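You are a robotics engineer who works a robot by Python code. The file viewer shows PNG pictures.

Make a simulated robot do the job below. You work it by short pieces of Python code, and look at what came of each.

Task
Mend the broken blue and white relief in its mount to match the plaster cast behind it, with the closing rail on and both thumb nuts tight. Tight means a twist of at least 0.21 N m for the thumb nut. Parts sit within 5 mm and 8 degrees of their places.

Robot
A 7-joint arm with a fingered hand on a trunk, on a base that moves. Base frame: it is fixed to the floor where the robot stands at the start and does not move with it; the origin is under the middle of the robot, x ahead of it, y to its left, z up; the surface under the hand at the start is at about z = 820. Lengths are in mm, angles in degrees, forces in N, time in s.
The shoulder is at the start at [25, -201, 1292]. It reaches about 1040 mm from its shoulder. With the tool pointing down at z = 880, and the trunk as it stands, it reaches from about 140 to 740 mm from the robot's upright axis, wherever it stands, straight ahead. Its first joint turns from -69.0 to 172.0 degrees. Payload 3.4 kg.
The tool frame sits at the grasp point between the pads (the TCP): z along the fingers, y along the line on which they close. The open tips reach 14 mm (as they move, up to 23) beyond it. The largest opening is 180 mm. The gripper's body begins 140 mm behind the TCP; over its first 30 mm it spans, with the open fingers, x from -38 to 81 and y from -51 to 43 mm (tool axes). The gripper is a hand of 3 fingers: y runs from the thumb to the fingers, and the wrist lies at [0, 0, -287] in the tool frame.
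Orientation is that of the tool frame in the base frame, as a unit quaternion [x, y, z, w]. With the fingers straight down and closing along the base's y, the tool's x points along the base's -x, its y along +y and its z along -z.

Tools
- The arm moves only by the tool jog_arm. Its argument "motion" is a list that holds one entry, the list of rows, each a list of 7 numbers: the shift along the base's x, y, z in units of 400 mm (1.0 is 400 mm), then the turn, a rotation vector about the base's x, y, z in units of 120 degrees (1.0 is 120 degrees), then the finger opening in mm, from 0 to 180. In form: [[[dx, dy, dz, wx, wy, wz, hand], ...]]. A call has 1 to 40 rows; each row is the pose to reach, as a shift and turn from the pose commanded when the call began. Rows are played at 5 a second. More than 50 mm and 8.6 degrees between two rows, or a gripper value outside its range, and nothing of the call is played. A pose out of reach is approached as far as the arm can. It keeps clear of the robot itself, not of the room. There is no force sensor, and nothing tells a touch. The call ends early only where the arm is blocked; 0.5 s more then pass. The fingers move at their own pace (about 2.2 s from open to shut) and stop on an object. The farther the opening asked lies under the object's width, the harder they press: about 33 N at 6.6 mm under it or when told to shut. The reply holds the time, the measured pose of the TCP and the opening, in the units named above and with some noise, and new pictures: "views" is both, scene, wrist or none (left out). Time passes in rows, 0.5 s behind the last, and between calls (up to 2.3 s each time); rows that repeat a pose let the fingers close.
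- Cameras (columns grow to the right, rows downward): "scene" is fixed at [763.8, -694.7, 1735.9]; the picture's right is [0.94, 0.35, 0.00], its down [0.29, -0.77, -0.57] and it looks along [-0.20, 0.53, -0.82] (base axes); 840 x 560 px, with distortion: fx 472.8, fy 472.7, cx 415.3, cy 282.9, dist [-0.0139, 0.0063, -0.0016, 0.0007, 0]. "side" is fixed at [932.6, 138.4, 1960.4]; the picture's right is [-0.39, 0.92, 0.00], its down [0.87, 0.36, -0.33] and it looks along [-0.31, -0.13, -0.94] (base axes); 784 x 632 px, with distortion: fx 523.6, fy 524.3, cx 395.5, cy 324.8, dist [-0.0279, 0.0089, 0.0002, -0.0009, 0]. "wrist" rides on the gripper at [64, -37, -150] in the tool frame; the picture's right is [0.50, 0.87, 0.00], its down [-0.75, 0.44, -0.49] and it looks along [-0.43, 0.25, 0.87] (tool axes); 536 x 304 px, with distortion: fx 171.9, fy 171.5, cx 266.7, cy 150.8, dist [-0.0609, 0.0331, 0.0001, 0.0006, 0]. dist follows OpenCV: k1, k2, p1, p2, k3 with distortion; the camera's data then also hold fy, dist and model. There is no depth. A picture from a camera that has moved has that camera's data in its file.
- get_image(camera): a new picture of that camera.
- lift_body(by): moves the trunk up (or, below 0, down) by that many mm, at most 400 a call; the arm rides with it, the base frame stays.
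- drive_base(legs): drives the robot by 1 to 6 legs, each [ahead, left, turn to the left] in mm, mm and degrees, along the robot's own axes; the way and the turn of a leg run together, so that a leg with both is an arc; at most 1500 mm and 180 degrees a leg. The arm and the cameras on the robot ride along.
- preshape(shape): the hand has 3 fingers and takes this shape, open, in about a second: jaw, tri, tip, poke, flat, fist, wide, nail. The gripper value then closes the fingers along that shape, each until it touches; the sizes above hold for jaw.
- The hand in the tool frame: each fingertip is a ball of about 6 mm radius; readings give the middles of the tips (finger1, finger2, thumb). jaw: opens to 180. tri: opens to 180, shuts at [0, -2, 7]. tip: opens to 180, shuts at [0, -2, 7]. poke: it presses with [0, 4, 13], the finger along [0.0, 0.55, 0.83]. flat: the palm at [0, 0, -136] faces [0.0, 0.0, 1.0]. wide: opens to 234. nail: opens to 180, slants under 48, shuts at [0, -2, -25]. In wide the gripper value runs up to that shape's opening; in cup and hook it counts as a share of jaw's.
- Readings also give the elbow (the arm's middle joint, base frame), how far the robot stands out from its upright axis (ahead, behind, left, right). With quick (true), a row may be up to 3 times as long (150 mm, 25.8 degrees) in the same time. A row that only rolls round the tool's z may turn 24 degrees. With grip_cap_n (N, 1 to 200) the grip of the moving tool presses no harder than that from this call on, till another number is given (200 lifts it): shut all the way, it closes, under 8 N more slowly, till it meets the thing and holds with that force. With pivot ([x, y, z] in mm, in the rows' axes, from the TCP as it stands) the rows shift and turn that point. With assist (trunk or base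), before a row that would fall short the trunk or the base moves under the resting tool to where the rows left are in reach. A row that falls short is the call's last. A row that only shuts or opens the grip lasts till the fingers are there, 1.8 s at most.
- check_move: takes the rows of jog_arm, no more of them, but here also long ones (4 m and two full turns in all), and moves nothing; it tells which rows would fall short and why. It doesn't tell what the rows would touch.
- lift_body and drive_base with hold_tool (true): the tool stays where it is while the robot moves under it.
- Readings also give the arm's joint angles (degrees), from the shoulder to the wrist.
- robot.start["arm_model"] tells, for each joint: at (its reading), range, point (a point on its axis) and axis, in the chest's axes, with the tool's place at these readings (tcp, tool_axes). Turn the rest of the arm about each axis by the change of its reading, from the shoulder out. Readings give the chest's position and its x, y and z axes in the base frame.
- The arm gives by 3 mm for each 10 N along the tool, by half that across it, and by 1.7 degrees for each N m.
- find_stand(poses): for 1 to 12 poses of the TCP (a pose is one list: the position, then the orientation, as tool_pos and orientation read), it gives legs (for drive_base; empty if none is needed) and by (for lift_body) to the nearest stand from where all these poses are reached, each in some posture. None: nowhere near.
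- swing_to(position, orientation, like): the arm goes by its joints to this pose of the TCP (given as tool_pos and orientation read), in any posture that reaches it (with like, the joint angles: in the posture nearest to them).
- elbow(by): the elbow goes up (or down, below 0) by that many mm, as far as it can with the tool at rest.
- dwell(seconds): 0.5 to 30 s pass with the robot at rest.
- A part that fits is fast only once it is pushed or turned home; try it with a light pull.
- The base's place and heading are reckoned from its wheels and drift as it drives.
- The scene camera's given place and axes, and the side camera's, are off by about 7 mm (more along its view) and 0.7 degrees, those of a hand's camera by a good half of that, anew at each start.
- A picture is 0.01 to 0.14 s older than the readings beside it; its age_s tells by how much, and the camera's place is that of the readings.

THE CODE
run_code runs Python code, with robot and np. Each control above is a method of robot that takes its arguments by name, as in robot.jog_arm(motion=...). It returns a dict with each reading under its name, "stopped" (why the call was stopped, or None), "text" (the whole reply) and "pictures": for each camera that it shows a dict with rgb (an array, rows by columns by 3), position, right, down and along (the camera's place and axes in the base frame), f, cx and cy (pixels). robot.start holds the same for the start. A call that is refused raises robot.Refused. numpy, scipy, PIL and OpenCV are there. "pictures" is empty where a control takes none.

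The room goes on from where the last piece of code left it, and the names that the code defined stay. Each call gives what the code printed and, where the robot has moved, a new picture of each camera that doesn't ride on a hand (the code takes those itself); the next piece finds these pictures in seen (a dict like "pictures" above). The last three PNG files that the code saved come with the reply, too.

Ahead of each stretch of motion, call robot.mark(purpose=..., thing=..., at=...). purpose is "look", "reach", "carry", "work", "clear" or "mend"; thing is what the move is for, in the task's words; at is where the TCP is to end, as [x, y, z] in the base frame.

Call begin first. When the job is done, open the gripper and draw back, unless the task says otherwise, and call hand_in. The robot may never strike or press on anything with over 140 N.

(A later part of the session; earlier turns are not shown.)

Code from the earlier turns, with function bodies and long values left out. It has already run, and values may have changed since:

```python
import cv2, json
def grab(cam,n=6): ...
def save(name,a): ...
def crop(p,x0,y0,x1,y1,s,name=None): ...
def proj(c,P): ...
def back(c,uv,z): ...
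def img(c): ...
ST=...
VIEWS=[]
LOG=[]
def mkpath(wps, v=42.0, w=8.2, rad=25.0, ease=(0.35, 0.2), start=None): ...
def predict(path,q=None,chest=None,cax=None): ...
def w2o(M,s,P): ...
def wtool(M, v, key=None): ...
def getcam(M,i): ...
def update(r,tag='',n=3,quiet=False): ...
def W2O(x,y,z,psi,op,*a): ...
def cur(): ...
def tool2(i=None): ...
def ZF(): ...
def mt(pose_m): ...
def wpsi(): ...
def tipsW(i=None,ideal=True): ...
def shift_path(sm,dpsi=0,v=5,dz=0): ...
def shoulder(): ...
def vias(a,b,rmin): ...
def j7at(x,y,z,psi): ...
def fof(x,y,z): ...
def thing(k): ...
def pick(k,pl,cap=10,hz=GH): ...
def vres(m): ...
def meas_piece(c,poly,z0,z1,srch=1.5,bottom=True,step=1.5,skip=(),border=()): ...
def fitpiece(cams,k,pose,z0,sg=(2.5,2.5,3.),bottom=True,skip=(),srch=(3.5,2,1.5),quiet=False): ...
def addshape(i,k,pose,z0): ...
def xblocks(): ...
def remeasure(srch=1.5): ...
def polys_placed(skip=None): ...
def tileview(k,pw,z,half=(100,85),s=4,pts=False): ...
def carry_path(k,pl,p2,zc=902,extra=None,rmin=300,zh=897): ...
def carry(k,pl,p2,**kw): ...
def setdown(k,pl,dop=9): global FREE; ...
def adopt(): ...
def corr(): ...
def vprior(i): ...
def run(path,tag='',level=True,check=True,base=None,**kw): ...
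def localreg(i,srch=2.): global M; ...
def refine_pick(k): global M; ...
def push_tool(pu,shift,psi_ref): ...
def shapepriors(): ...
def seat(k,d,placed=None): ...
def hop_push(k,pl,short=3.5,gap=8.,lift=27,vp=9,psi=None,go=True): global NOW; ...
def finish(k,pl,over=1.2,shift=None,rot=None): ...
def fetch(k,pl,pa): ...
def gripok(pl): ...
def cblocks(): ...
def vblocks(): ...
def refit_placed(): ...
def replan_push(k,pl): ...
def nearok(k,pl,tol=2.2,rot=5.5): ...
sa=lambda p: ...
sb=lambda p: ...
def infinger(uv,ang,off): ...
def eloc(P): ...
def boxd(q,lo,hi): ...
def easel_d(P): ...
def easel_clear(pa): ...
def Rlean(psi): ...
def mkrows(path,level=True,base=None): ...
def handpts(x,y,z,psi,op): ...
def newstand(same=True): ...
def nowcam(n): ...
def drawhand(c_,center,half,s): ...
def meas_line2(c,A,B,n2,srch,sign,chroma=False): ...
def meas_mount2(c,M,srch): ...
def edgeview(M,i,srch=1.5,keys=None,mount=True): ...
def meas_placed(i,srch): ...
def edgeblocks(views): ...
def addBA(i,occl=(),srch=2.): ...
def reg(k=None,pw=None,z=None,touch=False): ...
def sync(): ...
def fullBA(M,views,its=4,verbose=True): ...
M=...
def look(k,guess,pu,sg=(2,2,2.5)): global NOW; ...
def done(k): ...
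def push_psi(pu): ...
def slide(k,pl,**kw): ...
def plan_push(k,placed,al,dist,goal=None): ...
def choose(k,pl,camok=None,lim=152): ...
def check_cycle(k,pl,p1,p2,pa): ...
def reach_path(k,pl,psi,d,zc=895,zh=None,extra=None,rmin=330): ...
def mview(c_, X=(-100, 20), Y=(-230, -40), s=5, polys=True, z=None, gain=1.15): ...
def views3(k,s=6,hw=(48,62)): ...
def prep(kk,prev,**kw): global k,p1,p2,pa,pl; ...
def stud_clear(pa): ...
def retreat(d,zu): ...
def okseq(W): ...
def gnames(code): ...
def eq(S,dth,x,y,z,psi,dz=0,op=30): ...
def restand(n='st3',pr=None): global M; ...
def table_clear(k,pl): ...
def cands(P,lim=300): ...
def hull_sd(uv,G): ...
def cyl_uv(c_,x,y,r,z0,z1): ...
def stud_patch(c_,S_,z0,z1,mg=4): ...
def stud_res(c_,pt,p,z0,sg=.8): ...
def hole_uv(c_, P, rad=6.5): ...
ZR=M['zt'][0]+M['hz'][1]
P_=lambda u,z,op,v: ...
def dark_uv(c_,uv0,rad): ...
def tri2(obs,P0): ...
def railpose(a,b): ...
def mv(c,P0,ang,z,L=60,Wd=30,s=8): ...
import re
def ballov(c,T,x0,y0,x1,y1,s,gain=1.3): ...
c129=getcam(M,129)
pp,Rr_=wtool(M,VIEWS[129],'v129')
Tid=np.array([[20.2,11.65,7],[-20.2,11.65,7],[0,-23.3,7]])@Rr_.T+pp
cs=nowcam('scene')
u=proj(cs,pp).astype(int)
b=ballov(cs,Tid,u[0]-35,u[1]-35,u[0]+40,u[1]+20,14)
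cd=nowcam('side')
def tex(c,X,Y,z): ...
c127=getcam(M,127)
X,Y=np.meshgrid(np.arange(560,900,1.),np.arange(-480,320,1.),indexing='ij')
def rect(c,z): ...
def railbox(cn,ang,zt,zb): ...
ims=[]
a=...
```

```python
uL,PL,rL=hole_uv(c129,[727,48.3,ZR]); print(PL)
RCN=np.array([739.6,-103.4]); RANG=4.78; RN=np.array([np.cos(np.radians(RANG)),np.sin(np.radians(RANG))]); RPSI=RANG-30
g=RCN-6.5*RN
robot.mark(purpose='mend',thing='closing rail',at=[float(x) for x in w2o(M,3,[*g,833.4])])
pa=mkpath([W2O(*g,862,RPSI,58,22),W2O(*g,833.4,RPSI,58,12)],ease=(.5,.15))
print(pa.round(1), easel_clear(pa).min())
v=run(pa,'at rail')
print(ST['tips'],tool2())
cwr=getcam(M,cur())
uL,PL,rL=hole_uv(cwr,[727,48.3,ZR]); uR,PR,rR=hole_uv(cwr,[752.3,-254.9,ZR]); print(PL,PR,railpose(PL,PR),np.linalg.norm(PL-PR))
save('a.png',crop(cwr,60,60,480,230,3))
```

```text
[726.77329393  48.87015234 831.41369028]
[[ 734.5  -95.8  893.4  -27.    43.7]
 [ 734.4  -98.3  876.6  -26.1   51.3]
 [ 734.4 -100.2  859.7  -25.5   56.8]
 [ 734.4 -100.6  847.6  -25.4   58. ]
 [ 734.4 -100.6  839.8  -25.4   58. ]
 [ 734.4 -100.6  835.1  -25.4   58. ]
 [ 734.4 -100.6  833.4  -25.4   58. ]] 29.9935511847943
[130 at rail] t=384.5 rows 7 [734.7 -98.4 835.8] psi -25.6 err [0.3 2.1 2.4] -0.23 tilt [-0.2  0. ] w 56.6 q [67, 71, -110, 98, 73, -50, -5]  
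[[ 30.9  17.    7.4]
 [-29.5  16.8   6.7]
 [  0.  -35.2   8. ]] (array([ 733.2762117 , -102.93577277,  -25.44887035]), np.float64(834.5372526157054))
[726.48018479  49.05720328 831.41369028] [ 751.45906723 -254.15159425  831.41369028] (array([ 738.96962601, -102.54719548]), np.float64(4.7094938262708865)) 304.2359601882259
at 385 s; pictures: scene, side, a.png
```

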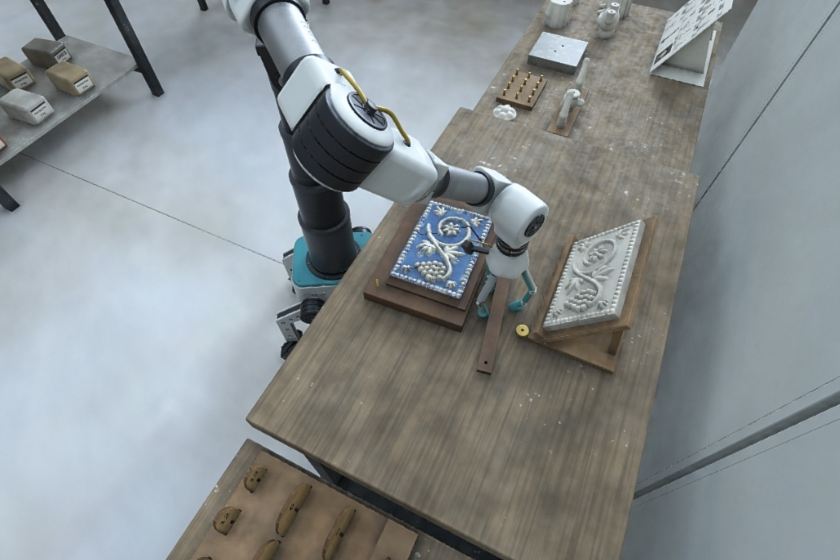

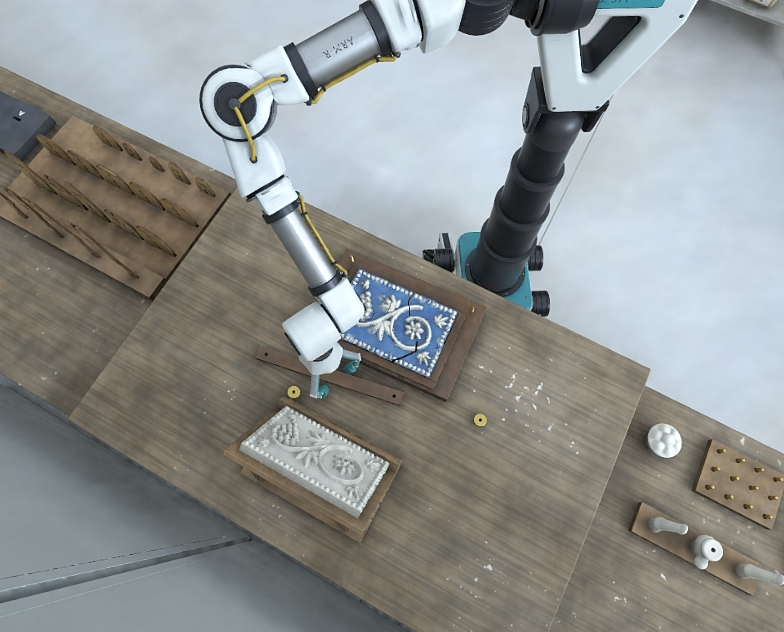

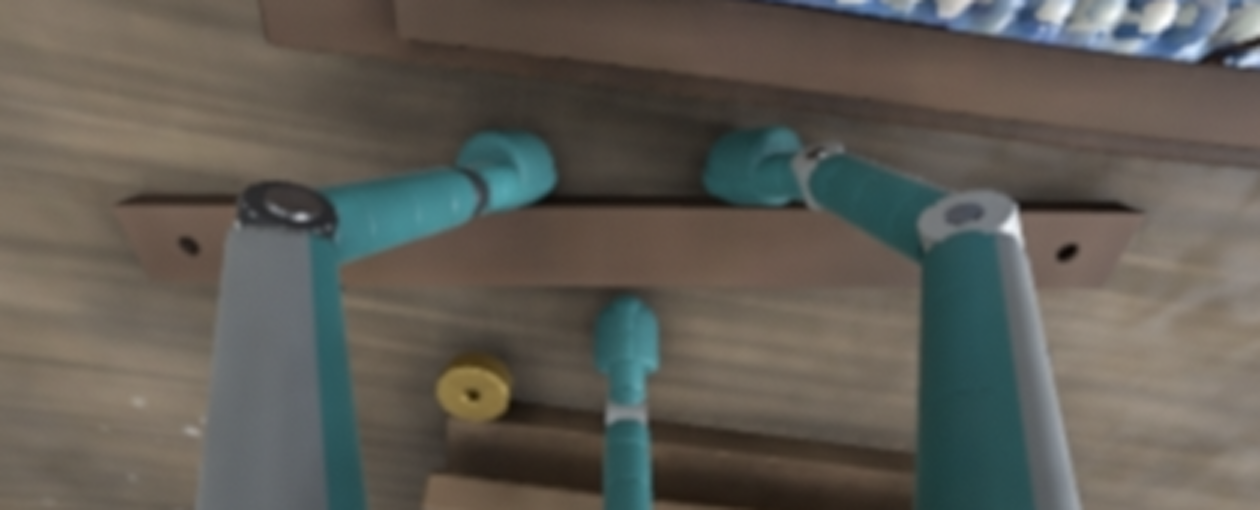

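```python
pa=np.array([np.r_[ST['pos'],ST['psi'],o] for o in (44,31)])
v=run(pa,'rail grip3',level=False,grip_cap_n=8)
print(ST['tips'],np.hypot(*ST['tips'][:,:2].T),tool2())
cwr=getcam(M,cur()); cd=nowcam('side')
uL,PL,rL=hole_uv(cwr,[727,48.3,ZR]); uR,PR,rR=hole_uv(cwr,[752.3,-254.9,ZR]); print(uL,uR,PL,PR,railpose(PL,PR),np.linalg.norm(PL-PR))
a,b=hole_uv(cd,PL),hole_uv(cd,PR); print(a[1],b[1],railpose(a[1],b[1]))
print(tri2([(cwr,uL),(cd,a[0])],PL),tri2([(cwr,uR),(cd,b[0])],PR))
save('a.png',crop(cwr,60,60,480,230,3))
```

```text
[131 rail grip3] t=386.2 rows 2 [ 732.8 -100.7  833.6] psi -25.5 err [-1.8 -1.1 -1. ] 0.06 tilt [-0.1 -0.2] w 36.6 q [67, 71, -110, 98, 73, -50, -5]  
[[ 17.    9.3   6.4]
 [-24.9  15.1   7. ]
 [  0.2 -19.8   6.1]] [19.37756435 29.12078296 19.80101008] (array([ 732.61087439, -103.36755335,  -25.39111314]), np.float64(834.1786503797098))
[415.5820179  145.98825261] [124.17184927 145.39634166] [727.74909289  49.50665341 831.41369028] [ 755.60469871 -254.65825603  831.41369028] (array([ 741.6768958 , -102.57580131]), np.float64(5.232586034748124)) 305.4377627448584
[728.20961871  48.84478597 831.41369028] [ 755.39052341 -254.36384079  831.41369028] (array([ 741.80007106, -102.75952741]), np.float64(5.122543736588483))
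(array([727.72177461,  49.1611049 , 831.72280415]), array([-0.07,  0.09,  0.22, -0.17])) (array([ 755.39161584, -254.31607958,  831.77389445]), array([ 0.01,  0.01, -0.02, -0.03]))
at 386 s; pictures: scene, side, a.png
```

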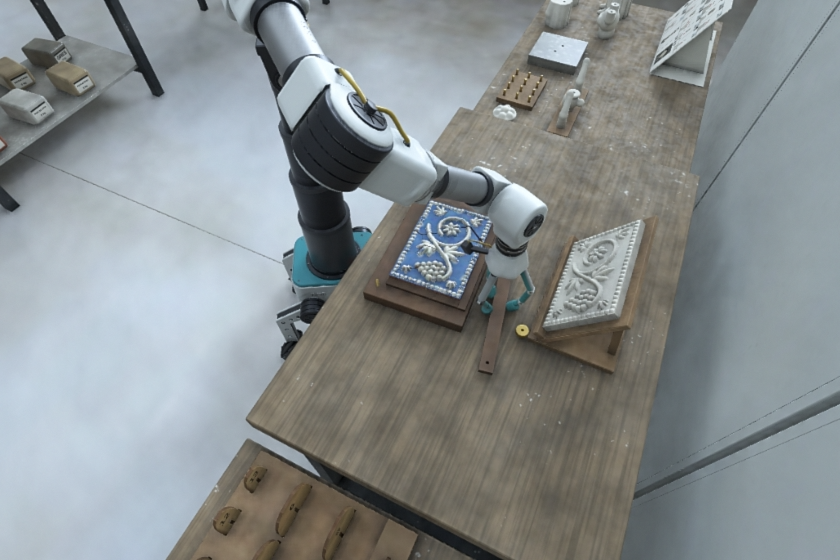

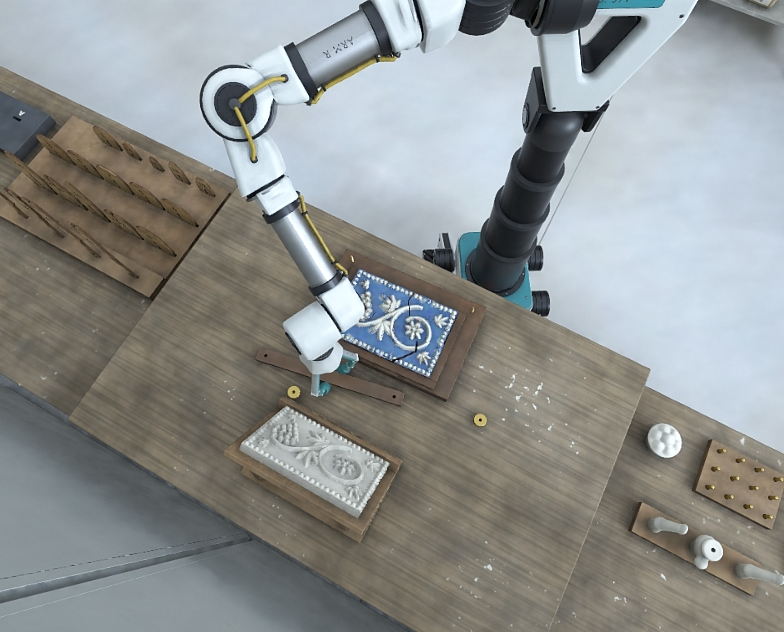

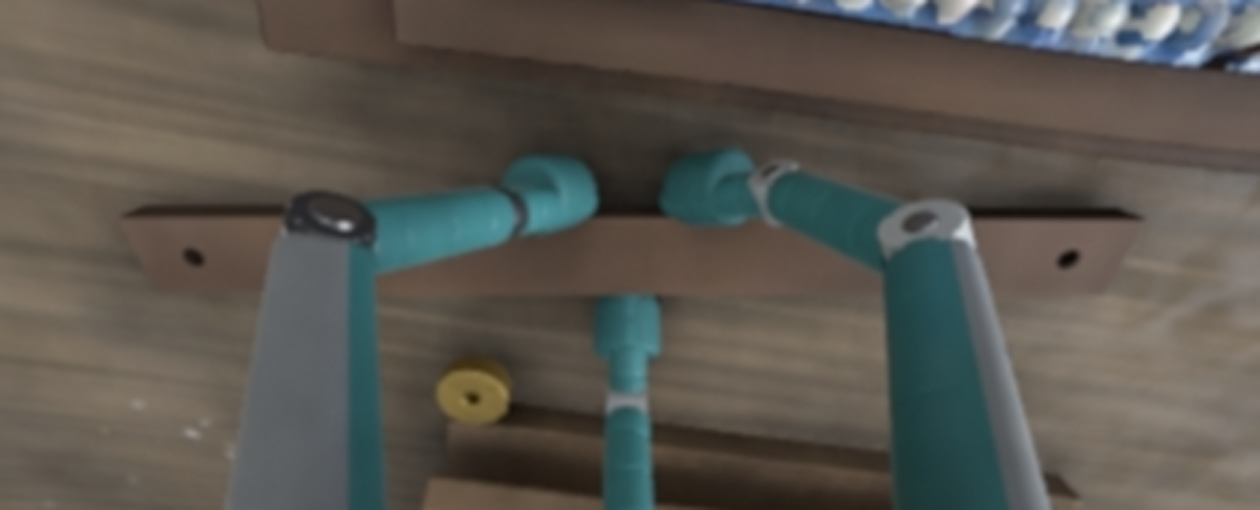

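```python
GRIPV=cur(); HUV0=(uL.copy(),uR.copy())
robot.mark(purpose='carry',thing='closing rail',at=[float(x) for x in w2o(M,3,[470,-14,884])])
pa=np.array([np.r_[ST['pos']+[0,0,dz],ST['psi'],31] for dz in (2,6,10,12)])
v=run(pa,'rail up',level=False)
print(ST['tips'],np.hypot(*ST['tips'][:,:2].T),tool2())
cwr=getcam(M,cur()); cd=nowcam('side'); cs=nowcam('scene')
save('a.png',crop(cwr,60,60,480,230,3))
u=proj(cs,[740,-98,840]); save('c.png',crop(cs,int(u[0])-90,int(u[1])-100,int(u[0])+90,int(u[1])+100,5))
```

```text
[132 rail up] t=387.4 rows 4 [ 733.3 -101.2  845. ] psi -25.4 err [-0.6 -1.2 -1.2] 0.11 tilt [-0.3 -0.1] w 32.9 q [68, 72, -110, 99, 73, -52, -5]  
[[ 15.3   5.4   4. ]
 [-24.   15.    7.1]
 [  0.2 -16.1   6.4]] [16.22498074 28.3019434  16.10124219] (array([ 732.38782914, -103.83200882,  -25.27634309]), np.float64(845.7035277887684))
at 387 s; pictures: scene, side, a.png, c.png
```

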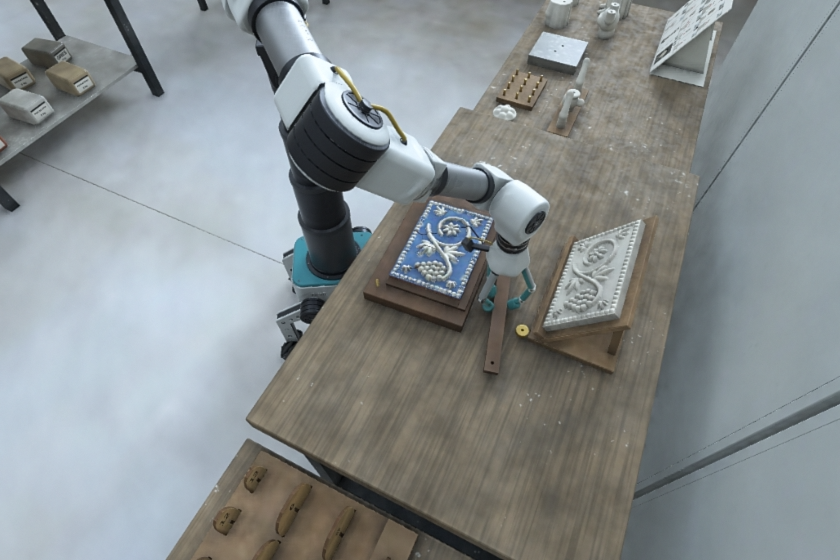

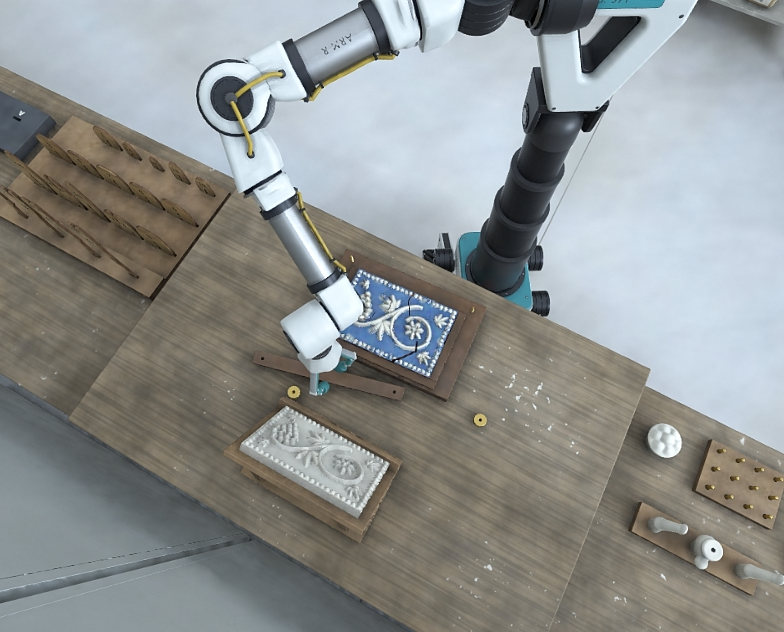

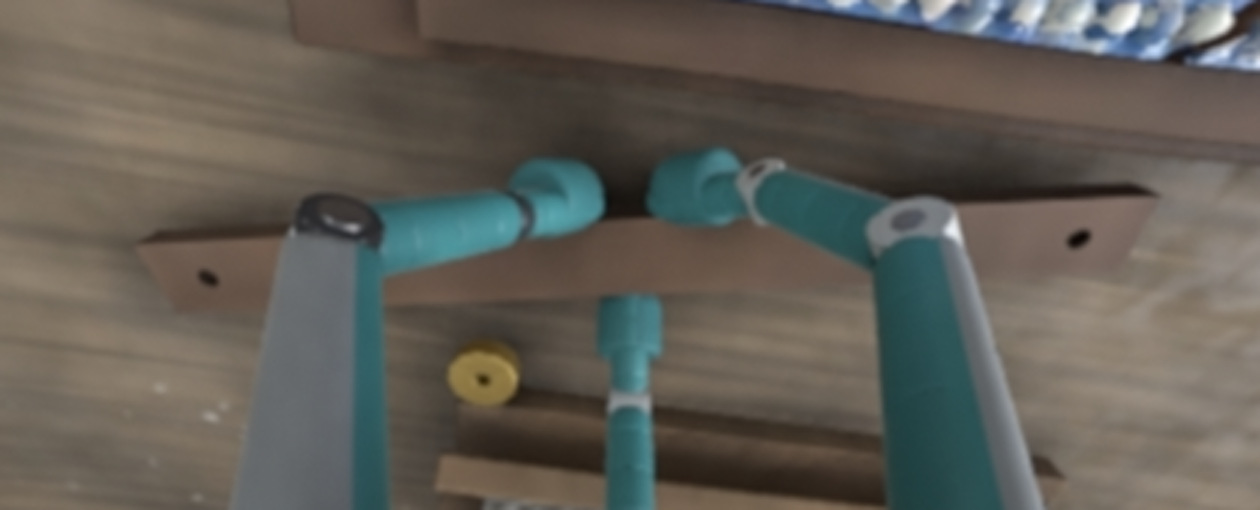

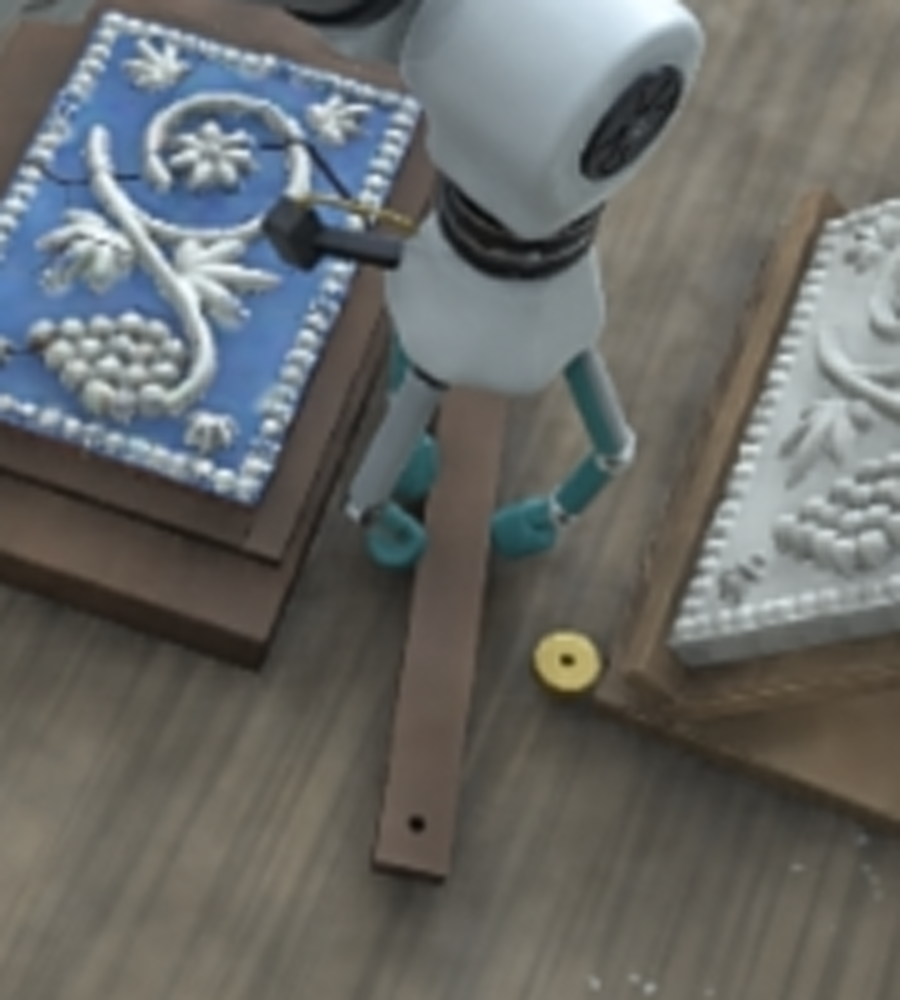

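```python
def holes3(cwr,cd,cs,uLw,uRw):
    out=[]
    for u0 in (uLw,uRw):
        u=dark_uv(cwr,u0,6); best=None
        I=img(cd).mean(2)
        zs=np.arange(824,925,1.); Ps=np.array([back(cwr,u,z) for z in zs]); 
        ok=np.abs(zs-(cwr['position'][2]-153))<22; Ps=Ps[ok]; uv=proj(cd,Ps); val=cv2.remap(cv2.GaussianBlur(I,(0,0),.8),np.float32(uv[:,0:1]),np.float32(uv[:,1:2]),cv2.INTER_LINEAR)[:,0]
        P=Ps[val.argmin()]
        for it in range(2):
            u,_,_=hole_uv(cwr,P); ud,_,_=hole_uv(cd,P); P,res=tri2([(cwr,u),(cd,ud)],P)
        out.append((P,u,res))
    return out
H=holes3(cwr,cd,cs,(60+1078/3,60+239/3),(60+208/3,60+277/3)); print(H)
PL,PR=H[0][0],H[1][0]; print(railpose(PL,PR),np.linalg.norm(PL-PR),np.degrees(np.arcsin((PL-PR)[2]/304.4)),(PL+PR)/2-np.r_[tool2()[0][:2],tool2()[1]])
print(hole_uv(cs,PR)[1])
```

```text
[(array([719.31631971,  47.12533238, 844.44952331]), array([419.05459339, 139.31213314]), array([-0.21,  0.26,  0.65, -0.55])), (array([ 765.68018005, -254.75182412,  840.19904901]), array([129.02259682, 152.44649237]), array([-0.02, -0.01,  0.02,  0.04]))]
(array([ 742.49824988, -103.81324587]), np.float64(8.731555259496403)) 305.446381042372 0.8000727752769998 [10.11042074  0.01876295 -3.37924163]
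[ 765.26331028 -255.00320638  840.19904901]
at 387 s; pictures: none, as the robot has not moved
```

```python
u_prev=[H[0][1],H[1][1]]
r=robot.dwell(seconds=2.0); v=update(r,'dwell')
cwr=getcam(M,cur()); cd=nowcam('side'); cs=nowcam('scene')
print(np.hypot(*ST['tips'][:,:2].T))
H=holes3(cwr,cd,cs,*u_prev); print(H,[h[1]-u for h,u in zip(H,u_prev)])
save('a.png',crop(cwr,60,60,480,230,3))
```

```text
[133 dwell] t=389.4 [ 733.4 -101.   845.2] psi -25.41 tilt [-0.26 -0.08] w 33.5 q [68, 72, -110, 99, 73, -52, -5] chest 1429.7 tips [[14.5, 6.2, 5.1], [-24.5, 14.4, 6.7], [0.2, -16.1, 6.4]]  
[15.76990805 28.4184799  16.10124219]
[(array([717.02641389,  24.24692291, 866.56059848]), array([416.22291355, 146.24323649]), array([-0.11,  0.13,  0.37, -0.29])), (array([ 759.28546849, -256.22697941,  839.00344652]), array([126.74513563, 147.17479918]), array([ 0.04,  0.02, -0.06, -0.11]))] [array([-2.83167984,  6.93110335]), array([-2.27746119, -5.27169319])]
at 389 s; pictures: scene, side, a.png
```

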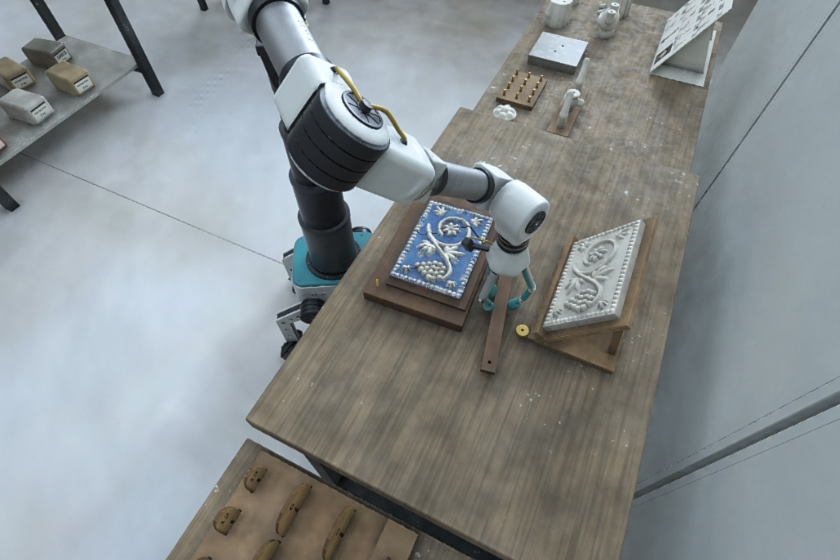

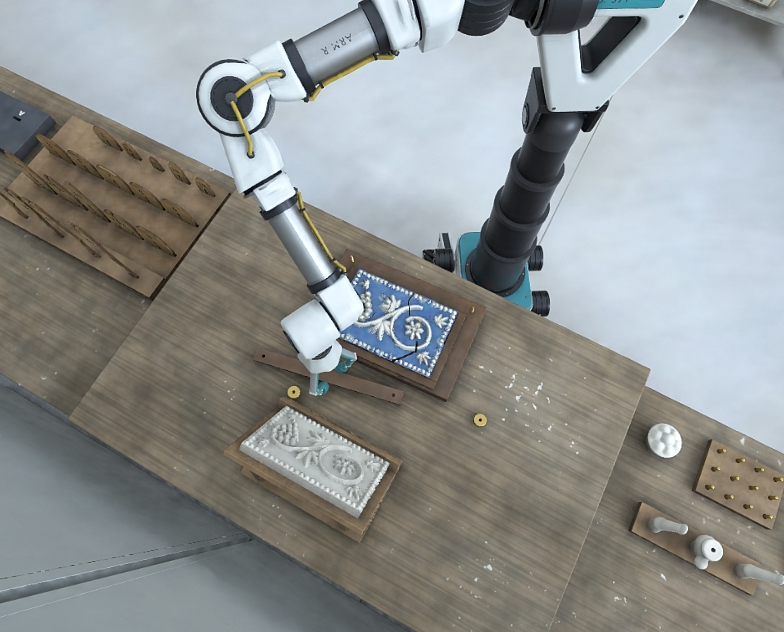

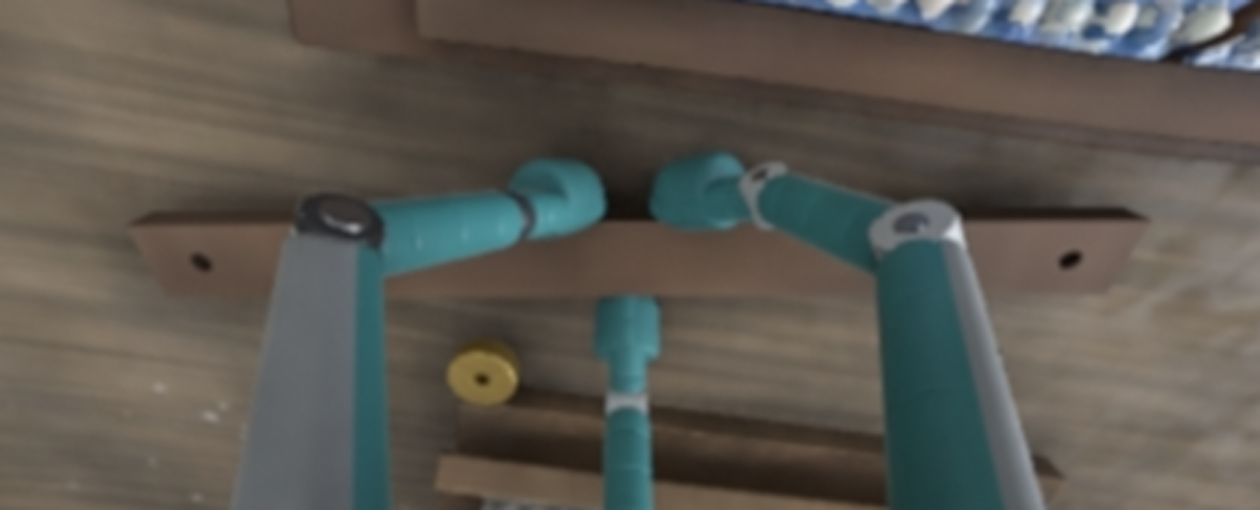

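```python
def series(n,uL0,uR0):
    out=[]; uL_,uR_=np.array(uL0),np.array(uR0)
    for i in range(n):
        r=robot.get_image(camera='wrist'); p=dict(r['pictures']['wrist'])
        I=cv2.GaussianBlur(np.float32(p['rgb']).mean(2),(0,0),1.5)
        def f(u):
            x,y=np.int32(u.round()); W=I[y-7:y+8,x-6:x+7]; j=np.unravel_index(W.argmin(),W.shape); return dark_uv(p,(x-6+j[1],y-7+j[0]),5.5)
        uL_,uR_=f(uL_),f(uR_); out.append(np.r_[r.get('time_s',np.nan),uL_,uR_])
    return np.array(out),r
o,r=series(25,(416.7,146.3),(127,147.2)); print(o.round(2)); print(r['text'])
```

```text
[[   nan 416.25 146.2  126.71 147.14]
 [   nan 416.25 146.2  126.73 147.14]
 [   nan 416.24 146.21 126.72 147.15]
 [   nan 416.24 146.19 126.74 147.17]
 [   nan 416.23 146.2  126.73 147.14]
 [   nan 416.24 146.22 126.73 147.15]
 [   nan 416.24 146.22 126.71 147.14]
 [   nan 416.26 146.22 126.73 147.15]
 [   nan 416.25 146.2  126.71 147.13]
 [   nan 416.23 146.21 126.74 147.13]
 [   nan 416.26 146.21 126.71 147.12]
 [   nan 416.24 146.2  126.72 147.13]
 [   nan 416.24 146.2  126.71 147.13]
 [   nan 416.23 146.21 126.72 147.16]
 [   nan 416.22 146.22 126.68 147.12]
 [   nan 416.23 146.22 126.71 147.15]
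 [   nan 416.25 146.21 126.73 147.15]
 [   nan 416.23 146.22 126.73 147.15]
 [   nan 416.26 146.22 126.73 147.14]
 [   nan 416.25 146.2  126.71 147.14]
 [   nan 416.25 146.2  126.75 147.16]
 [   nan 416.24 146.22 126.72 147.16]
 [   nan 416.23 146.22 126.73 147.13]
 [   nan 416.23 146.21 126.74 147.16]
 [   nan 416.24 146.22 126.72 147.13]]
taken
at 389 s; pictures: none, as the robot has not moved
```

```python
uu=o[-1,1:]
for k in range(3):
    r=robot.dwell(seconds=0.5+0.1*k); o,_=series(1,uu[:2],uu[2:]); uu=o[-1,1:]; print(r['time_s'],uu.round(2),r['fingertips'],r['width'])
```

```text
389.9 [413.37 147.95 124.17 146.43] [[13.6, 6.8, 3.7], [-26.0, 14.5, 8.1], [0.0, -17.1, 5.6]] 35.1
390.5 [415.77 142.23 126.21 150.88] [[14.5, 5.8, 4.0], [-25.0, 13.9, 8.4], [0.0, -17.1, 5.6]] 35.1
391.2 [414.62 147.72 124.77 145.95] [[14.9, 6.5, 2.8], [-25.7, 13.5, 8.8], [0.0, -17.1, 5.6]] 35.3
at 391 s; pictures: scene, side
```

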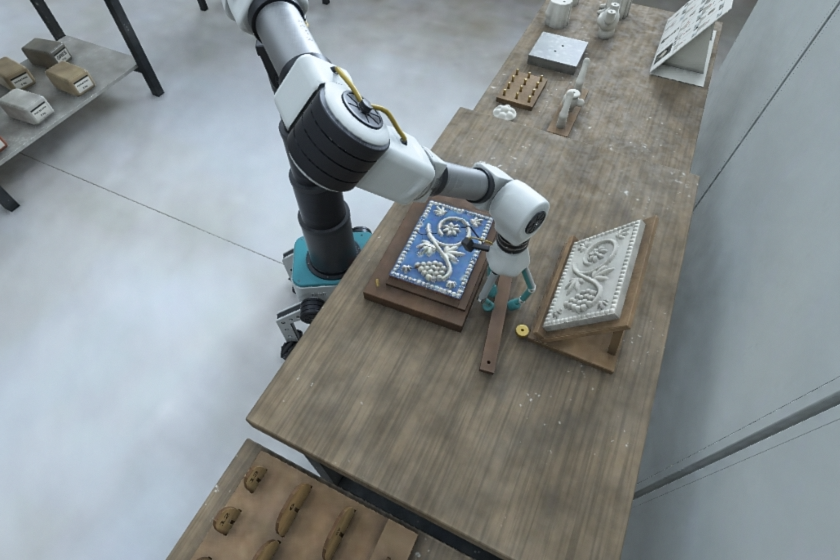

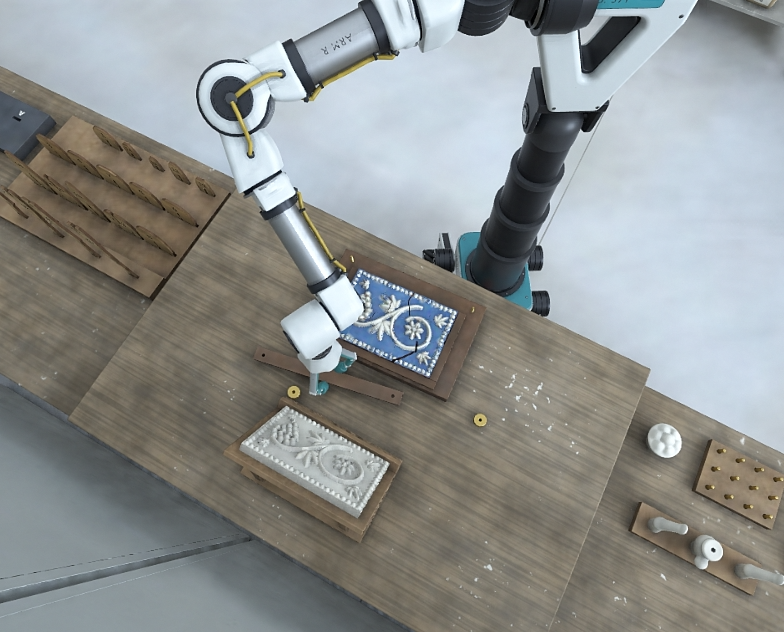

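```python
G=[];F=[]
for i in range(len(LOG)):
    tag,t=LOG[i]
    m_=re.search(r'fingertips: (.*)',t)
    if not m_: continue
    tp=np.array(eval(m_.group(1))); w=float(re.search(r'width: (\S+)',t).group(1))
    U=np.array([[.866,.5],[-.866,.5],[0,-1]]); Tt=np.array([[-.5,.866],[.5,.866],[1,0]])
    rad=(tp[:,:2]*U).sum(1); lat=(tp[:,:2]*Tt).sum(1)
    if 'rail' in tag or 'dwell' in tag: print(tag,w,tp.tolist(),rad.round(1),lat.round(1))
    (G if ('gripped' in tag or 'over mount' in tag) and 'rail' not in tag else F).append(np.r_[w,rad,lat,tp[:,2]])
G=np.array(G);F=np.array(F)
print(G.round(1)); print('grip lat',G[:,4:7].mean(0),G[:,4:7].std(0),'free',F[:,4:7].mean(0),F[:,4:7].std(0))
A=np.c_[G[:,1:4],np.ones(len(G))]; print(np.linalg.lstsq(A,G[:,0],rcond=None)[0])
print([t for t,_ in LOG if 'gripped' in t])
```

```text
over rail 15.3 [[12.2, 6.7, 6.6], [-12.3, 6.8, 6.8], [0.1, -14.2, 7.3]] [13.9 14.1 14.2] [-0.3 -0.3  0.1]
rail drawn 62.5 [[31.8, 19.0, 6.8], [-32.5, 19.3, 7.1], [0.0, -36.9, 6.9]] [37.  37.8 36.9] [0.6 0.5 0. ]
rail nudged 62.8 [[33.0, 19.0, 7.0], [-32.5, 19.3, 7.1], [-0.2, -37.4, 7.5]] [38.1 37.8 37.4] [-0.   0.5 -0.2]
rail gripped 31.6 [[11.7, -1.4, 3.2], [-22.7, 17.3, 7.2], [0.2, -14.1, 3.9]] [ 9.4 28.3 14.1] [-7.1  3.6  0.2]
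rail let go 58.7 [[30.2, 16.9, 7.3], [-32.4, 18.3, 7.5], [-0.6, -34.9, 6.8]] [34.6 37.2 34.9] [-0.5 -0.4 -0.6]
rail grip2 38.0 [[19.2, 9.3, 5.7], [-22.7, 13.8, 7.4], [-0.9, -22.8, 6.1]] [21.3 26.6 22.8] [-1.5  0.6 -0.9]
rail lift 35.1 [[19.7, 12.4, 7.4], [-20.4, 11.1, 6.4], [0.5, -23.6, 6.7]] [23.3 23.2 23.6] [ 0.9 -0.6  0.5]
at rail 56.6 [[30.9, 17.0, 7.4], [-29.5, 16.8, 6.7], [0.0, -35.2, 8.0]] [35.3 33.9 35.2] [-0.7 -0.2  0. ]
rail grip3 36.6 [[17.0, 9.3, 6.4], [-24.9, 15.1, 7.0], [0.2, -19.8, 6.1]] [19.4 29.1 19.8] [-0.4  0.6  0.2]
rail up 32.9 [[15.3, 5.4, 4.0], [-24.0, 15.0, 7.1], [0.2, -16.1, 6.4]] [15.9 28.3 16.1] [-3.   1.   0.2]
dwell 33.5 [[14.5, 6.2, 5.1], [-24.5, 14.4, 6.7], [0.2, -16.1, 6.4]] [15.7 28.4 16.1] [-1.9  0.2  0.2]
[[52.9 32.3 31.2 32.   0.1  0.4 -0.2  6.6  6.9  6.4]
 [52.9 31.  30.7 32.5 -1.9 -0.6  0.   6.9  6.5  6.6]
 [55.5 33.  34.  32.4  0.3 -0.1  0.2  6.8  6.8  7.5]
 [55.5 32.3 35.7 32.4 -0.3 -0.9  0.2  6.8  6.6  7.5]
 [36.7 21.6 23.  23.2 -0.4 -0.5 -0.9  5.7  7.2  6.5]
 [37.8 21.4 22.7 24.4 -0.8 -0.6  0.3  6.2  6.3  6. ]
 [32.2 21.5 20.  19.9 -0.4 -1.2 -0.2  7.5  6.   6. ]
 [32.3 22.5 19.4 18.7  0.8  0.1  0.2  7.5  7.7  6.7]
 [52.8 31.7 32.1 31.6 -0.3  0.4  0.4  7.1  6.7  6.8]
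 [52.3 32.8 33.3 31.6  0.1  1.3  0.4  7.   6.7  6.8]
 [40.8 23.9 25.2 23.6 -0.3  0.7 -0.4  6.   6.9  6.2]
 [40.5 25.6 25.2 23.6  1.4  0.7 -0.4  6.1  6.9  6.2]
 [43.  25.6 26.7 26.6  0.1  0.8  0.   7.   7.3  7.1]
 [42.2 21.9 26.1 26.6 -0.1 -0.5  0.   5.8  7.5  7.1]
 [44.1 28.6 28.  27.4 -0.1  0.6  0.4  6.8  7.4  7.2]
 [44.1 29.7 28.4 27.4  1.   0.7  0.4  6.9  6.5  7.2]
 [49.4 29.9 31.  28.8  0.3 -0.5  0.2  7.   7.5  6.7]
 [46.3 28.8 28.7 27.4 -0.7  0.2 -0.6  6.5  7.   6.1]
 [44.9 28.7 29.4 26.9  0.4  0.5 -0.4  6.9  6.4  6.8]
 [51.1 30.9 32.  29.4 -1.3 -0.1  0.6  7.2  6.5  6.7]
 [51.4 29.6 32.  31.   2.1 -0.1 -0.4  7.5  6.5  6.2]
 [54.4 31.4 32.7 30.8  0.1  0.6  0.3  6.2  6.6  6.7]
 [53.8 30.3 32.9 30.8  1.  -0.5  0.3  5.4  6.7  6.7]
 [57.7 34.3 33.9 33.8  1.4 -0.3  0.7  6.3  7.7  6.7]
 [57.7 35.  32.6 35.2 -0.6 -0.6  0.6  7.8  6.3  6.8]
 [42.8 26.6 26.  25.6  0.8  0.3 -0.1  6.7  6.9  6.4]
 [43.2 27.1 25.2 27.2 -0.7 -0.4  0.4  6.1  7.2  6.2]
 [38.6 24.5 25.3 23.9  0.8  0.6  0.4  7.2  7.   6.9]
 [39.2 23.2 23.4 26.2 -0.8 -0.6 -0.3  6.   5.5  7. ]
 [35.9 24.6 26.7 23.4  0.1  0.3 -0.3  6.3  7.1  7.8]
 [36.5 24.6 27.9 22.3  0.1  2.6  0.3  6.3  7.3  7. ]
 [45.5 27.9 28.2 26.3  0.3  0.4 -0.7  7.3  6.8  5.7]
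 [45.1 25.7 28.5 27.2  0.1 -1.3 -0.4  6.3  7.   6.6]
 [40.8 25.5 25.  25.6  0.6  0.8  0.1  7.1  7.9  7.5]
 [41.6 23.7 25.7 26.5 -0.4 -1.   0.1  5.9  7.3  5.7]]
grip lat [0.08464571 0.05312    0.03428571] [0.79110665 0.7647869  0.39275063] free [-0.12170309  0.0739732  -0.02268041] [1.02649877 0.72575802 0.43989342]
[ 0.35812104  0.38854713  1.10694583 -5.83547628]
['K gripped', 'J gripped', 'Q gripped', 'I gripped', 'A gripped', 'M gripped', 'H gripped', 'C gripped', 'R gripped', 'D gripped', 'L gripped', 'N gripped', 'G gripped', 'F gripped', 'B gripped', 'P gripped', 'O gripped', 'E gripped', 'rail gripped']
at 391 s; pictures: none, as the robot has not moved
```

```python
for ps0,ps1,off in ((95,88.2,-6.5),(-85,-91.8,6.5)):
    pa=mkpath([W2O(741+off,-103,868,ps0,50),W2O(741+off,-103,834,ps0,50),W2O(741+off,-103,903,ps0,40),W2O(477+off,-14,903,ps1,40),W2O(477+off,-14,880,ps1,40)],rad=2)
    Q=predict(pa); print(Q[[np.abs(pa[:,2]-834).argmin(),-1]].round(0), Q[:,6].min(),Q[:,6].max(), easel_clear(pa).min())
```

```text
[[  68.   72. -110.   98.   74.  -51.   -9.    0.]
 [  62.   79. -125.  140.   32.  -60.  -73.    0.]] -126.88087751982958 -9.146904028073047 39.6458157499882
[[  67.   72. -109.   98.   74.  -51.   -4.    0.]
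 [  55.   79. -116.  139.   35.  -61.  103.    0.]] -3.7329789133699345 103.49944173692987 40.55827233861636
at 391 s; pictures: none, as the robot has not moved
```

```python
r=robot.get_image(camera='wrist')
t0_,z0_=tool2(); ps=wpsi()
robot.mark(purpose='mend',thing='closing rail',at=[float(x) for x in w2o(M,3,[735,-103,866])])
W=[W2O(*t0_[:2],z,ps,31) for z in (842.5,838.5,835.8,835.0,835.0)]+[W2O(*t0_[:2],835.0,ps,50),W2O(*t0_[:2],835.0,ps,50)]
W+=[W2O(t0_[0]+dx,t0_[1],z,ps+da,50) for dx,z,da in ((0,840,0),(.5,852,0),(1.5,862,4),(2,866,12))]
W+=[W2O(t0_[0]+2,t0_[1],866,ps+da,50) for da in (30,53,76,98,113,120)]
pa=np.array(W); print(easel_clear(pa).min())
v=run(pa,'rail turn',level=False)
cwr=getcam(M,cur()); cd=nowcam('side'); cs=nowcam('scene')
save('a.png',crop(cwr,0,0,536,304,2.4))
```

```text
34.381493128958176
[134 rail turn] t=396.0 rows 17 [ 735.9 -100.   865.8] psi 94.5 err [ 0.5  0.9 -0.2] -0.08 tilt [-0.1  0.2] w 50.3 q [71, 73, -111, 101, 74, -53, -126]
at 396 s; pictures: scene, side, a.png
```

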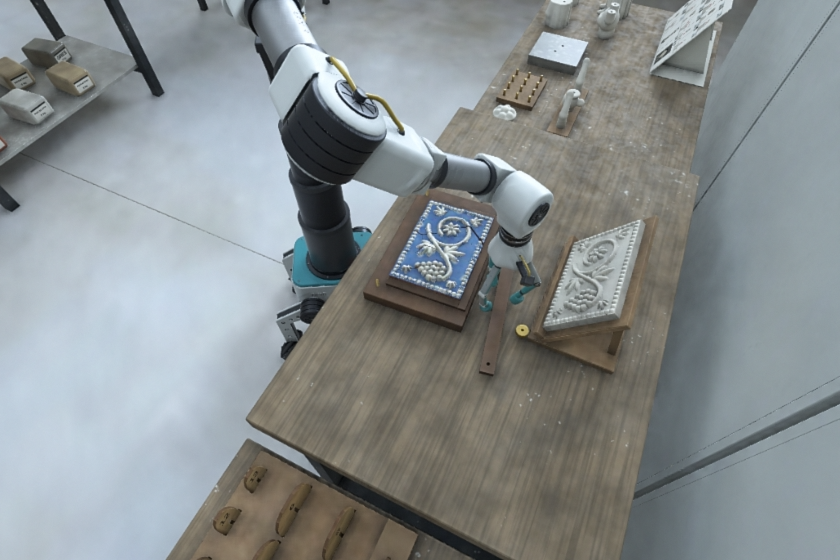

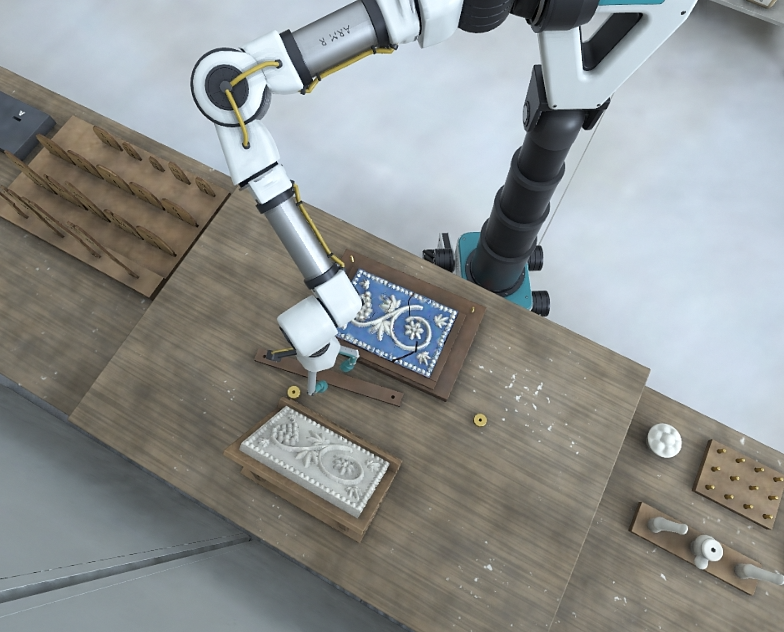

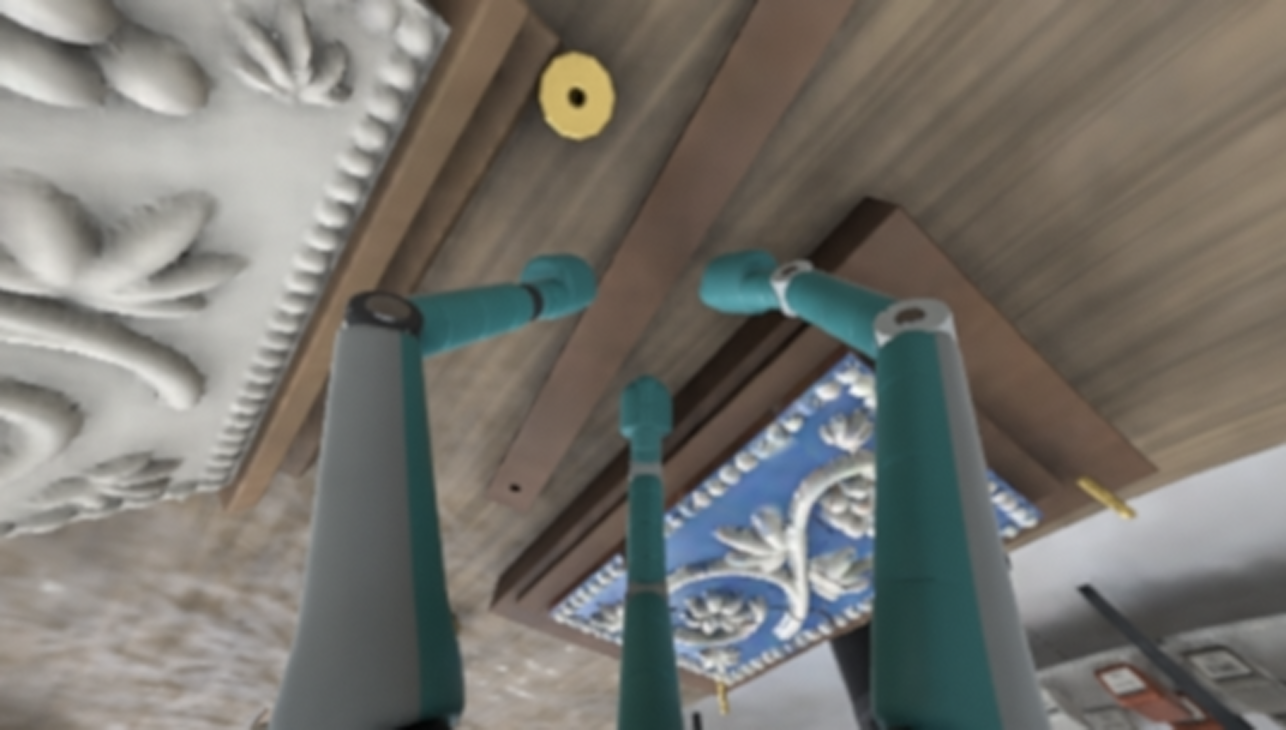

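```python
Lw=hole_uv(cwr,back(cwr,np.array([515/2.4,488/2.4]),ZR)); Ld=hole_uv(cd,Lw[1]); Rs=hole_uv(cs,[756,-256,ZR]); Rd=hole_uv(cd,Rs[1])
print(Lw,Ld,Rs,Rd,sep='\n')
print(railpose(Ld[1],Rs[1]),np.linalg.norm(Ld[1]-Rs[1]))
rp=railpose(Ld[1],Rs[1])
save('a.png',np.vstack([mv(c,rp[0],rp[1],ZR,L=190,s=3.5) for c in (cwr,cd,cs)])*1.4)
```

```text
(array([214.12921797, 202.88273412]), array([729.80289576,  47.23806081, 831.41369028]), np.float64(3.0708191705463217))
(array([392.48099424, 396.53971001]), array([729.98839949,  46.70365725, 831.41369028]), np.float64(3.9819356104198964))
(array([487.81979704, 363.41554007]), array([ 757.95392787, -256.02846218,  831.41369028]), np.float64(3.607064817516098))
(array([265.135762  , 356.05867748]), array([ 757.3492256 , -253.7184578 ,  831.41369028]), np.float64(4.71824095028845))
(array([ 743.97116368, -104.66240246]), np.float64(5.277841560733378)) 304.02106327628513
at 396 s; pictures: a.png
```

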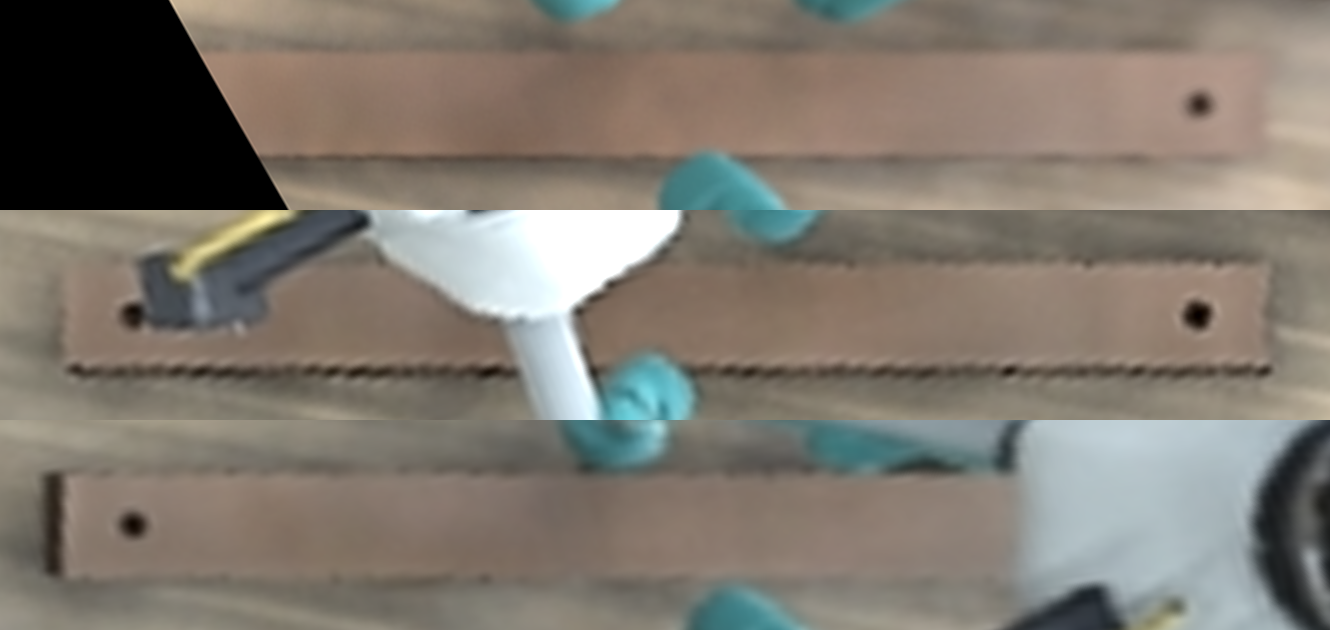

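```python
RCN=np.array([744.0,-104.6]); RANG=5.28; RN=np.array([np.cos(np.radians(RANG)),np.sin(np.radians(RANG))]); RPSI=RANG+90
g=RCN-6.7*RN
robot.mark(purpose='reach',thing='closing rail',at=[float(x) for x in w2o(M,3,[*g,833.7])])
pa=mkpath([W2O(*g,848,RPSI,55,16),W2O(*g,833.7,RPSI,55,9)],ease=(.5,.15))
pa=np.vstack([pa,W2O(*g,833.7,RPSI,46),W2O(*g,833.7,RPSI,31)])
print(pa.round(1), easel_clear(pa).min())
v=run(pa,'rail grip4',grip_cap_n=10)
print(ST['tips'],tool2())
cwr=getcam(M,cur()); cd=nowcam('side'); cs=nowcam('scene')
Lw=hole_uv(cwr,Lw[1]); Ld=hole_uv(cd,Lw[1]); Rs=hole_uv(cs,Rs[1]); print(Lw,Ld,Rs,sep='\n'); rp=railpose(Ld[1],Rs[1]); print(rp)
save('a.png',crop(cwr,130,0,400,260,4))
```

```text
[[ 736.7 -100.9  859.9   94.7   51.7]
 [ 738.1 -101.6  850.5   95.    54.1]
 [ 738.6 -101.9  842.3   95.1   55. ]
 [ 738.6 -101.9  837.6   95.1   55. ]
 [ 738.6 -101.9  834.7   95.1   55. ]
 [ 738.6 -101.9  833.7   95.1   55. ]
 [ 738.6 -101.9  833.7   95.1   46. ]
 [ 738.6 -101.9  833.7   95.1   31. ]] 27.210065491592026
[135 rail grip4] t=398.5 rows 8 [ 739.2 -103.4  834.4] psi 95.1 err [ 0.5 -1.5  0.7] -0.03 tilt [ 0.  -0.2] w 37.5 q [68, 70, -112, 96, 74, -49, -126]  
[[ 13.5  10.9   5. ]
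 [-14.   11.1   4.4]
 [ -0.2 -25.8   6. ]] (array([ 737.55848275, -105.8667845 ,   95.24718311]), np.float64(833.9816569113198))
(array([207.11013085, 221.82611428]), array([731.4610722 ,  47.41570895, 831.41369028]), np.float64(3.225640154238017))
(array([392.30379151, 397.39447283]), array([731.88387579,  47.08662127, 831.41369028]), np.float64(3.601545204768291))
(array([488.79649581, 363.59577891]), array([ 759.9611377 , -255.71712985,  831.41369028]), np.float64(3.4893198687609583))
(array([ 745.92250675, -104.31525429]), np.float64(5.297562504449743))
at 399 s; pictures: scene, side, a.png
```

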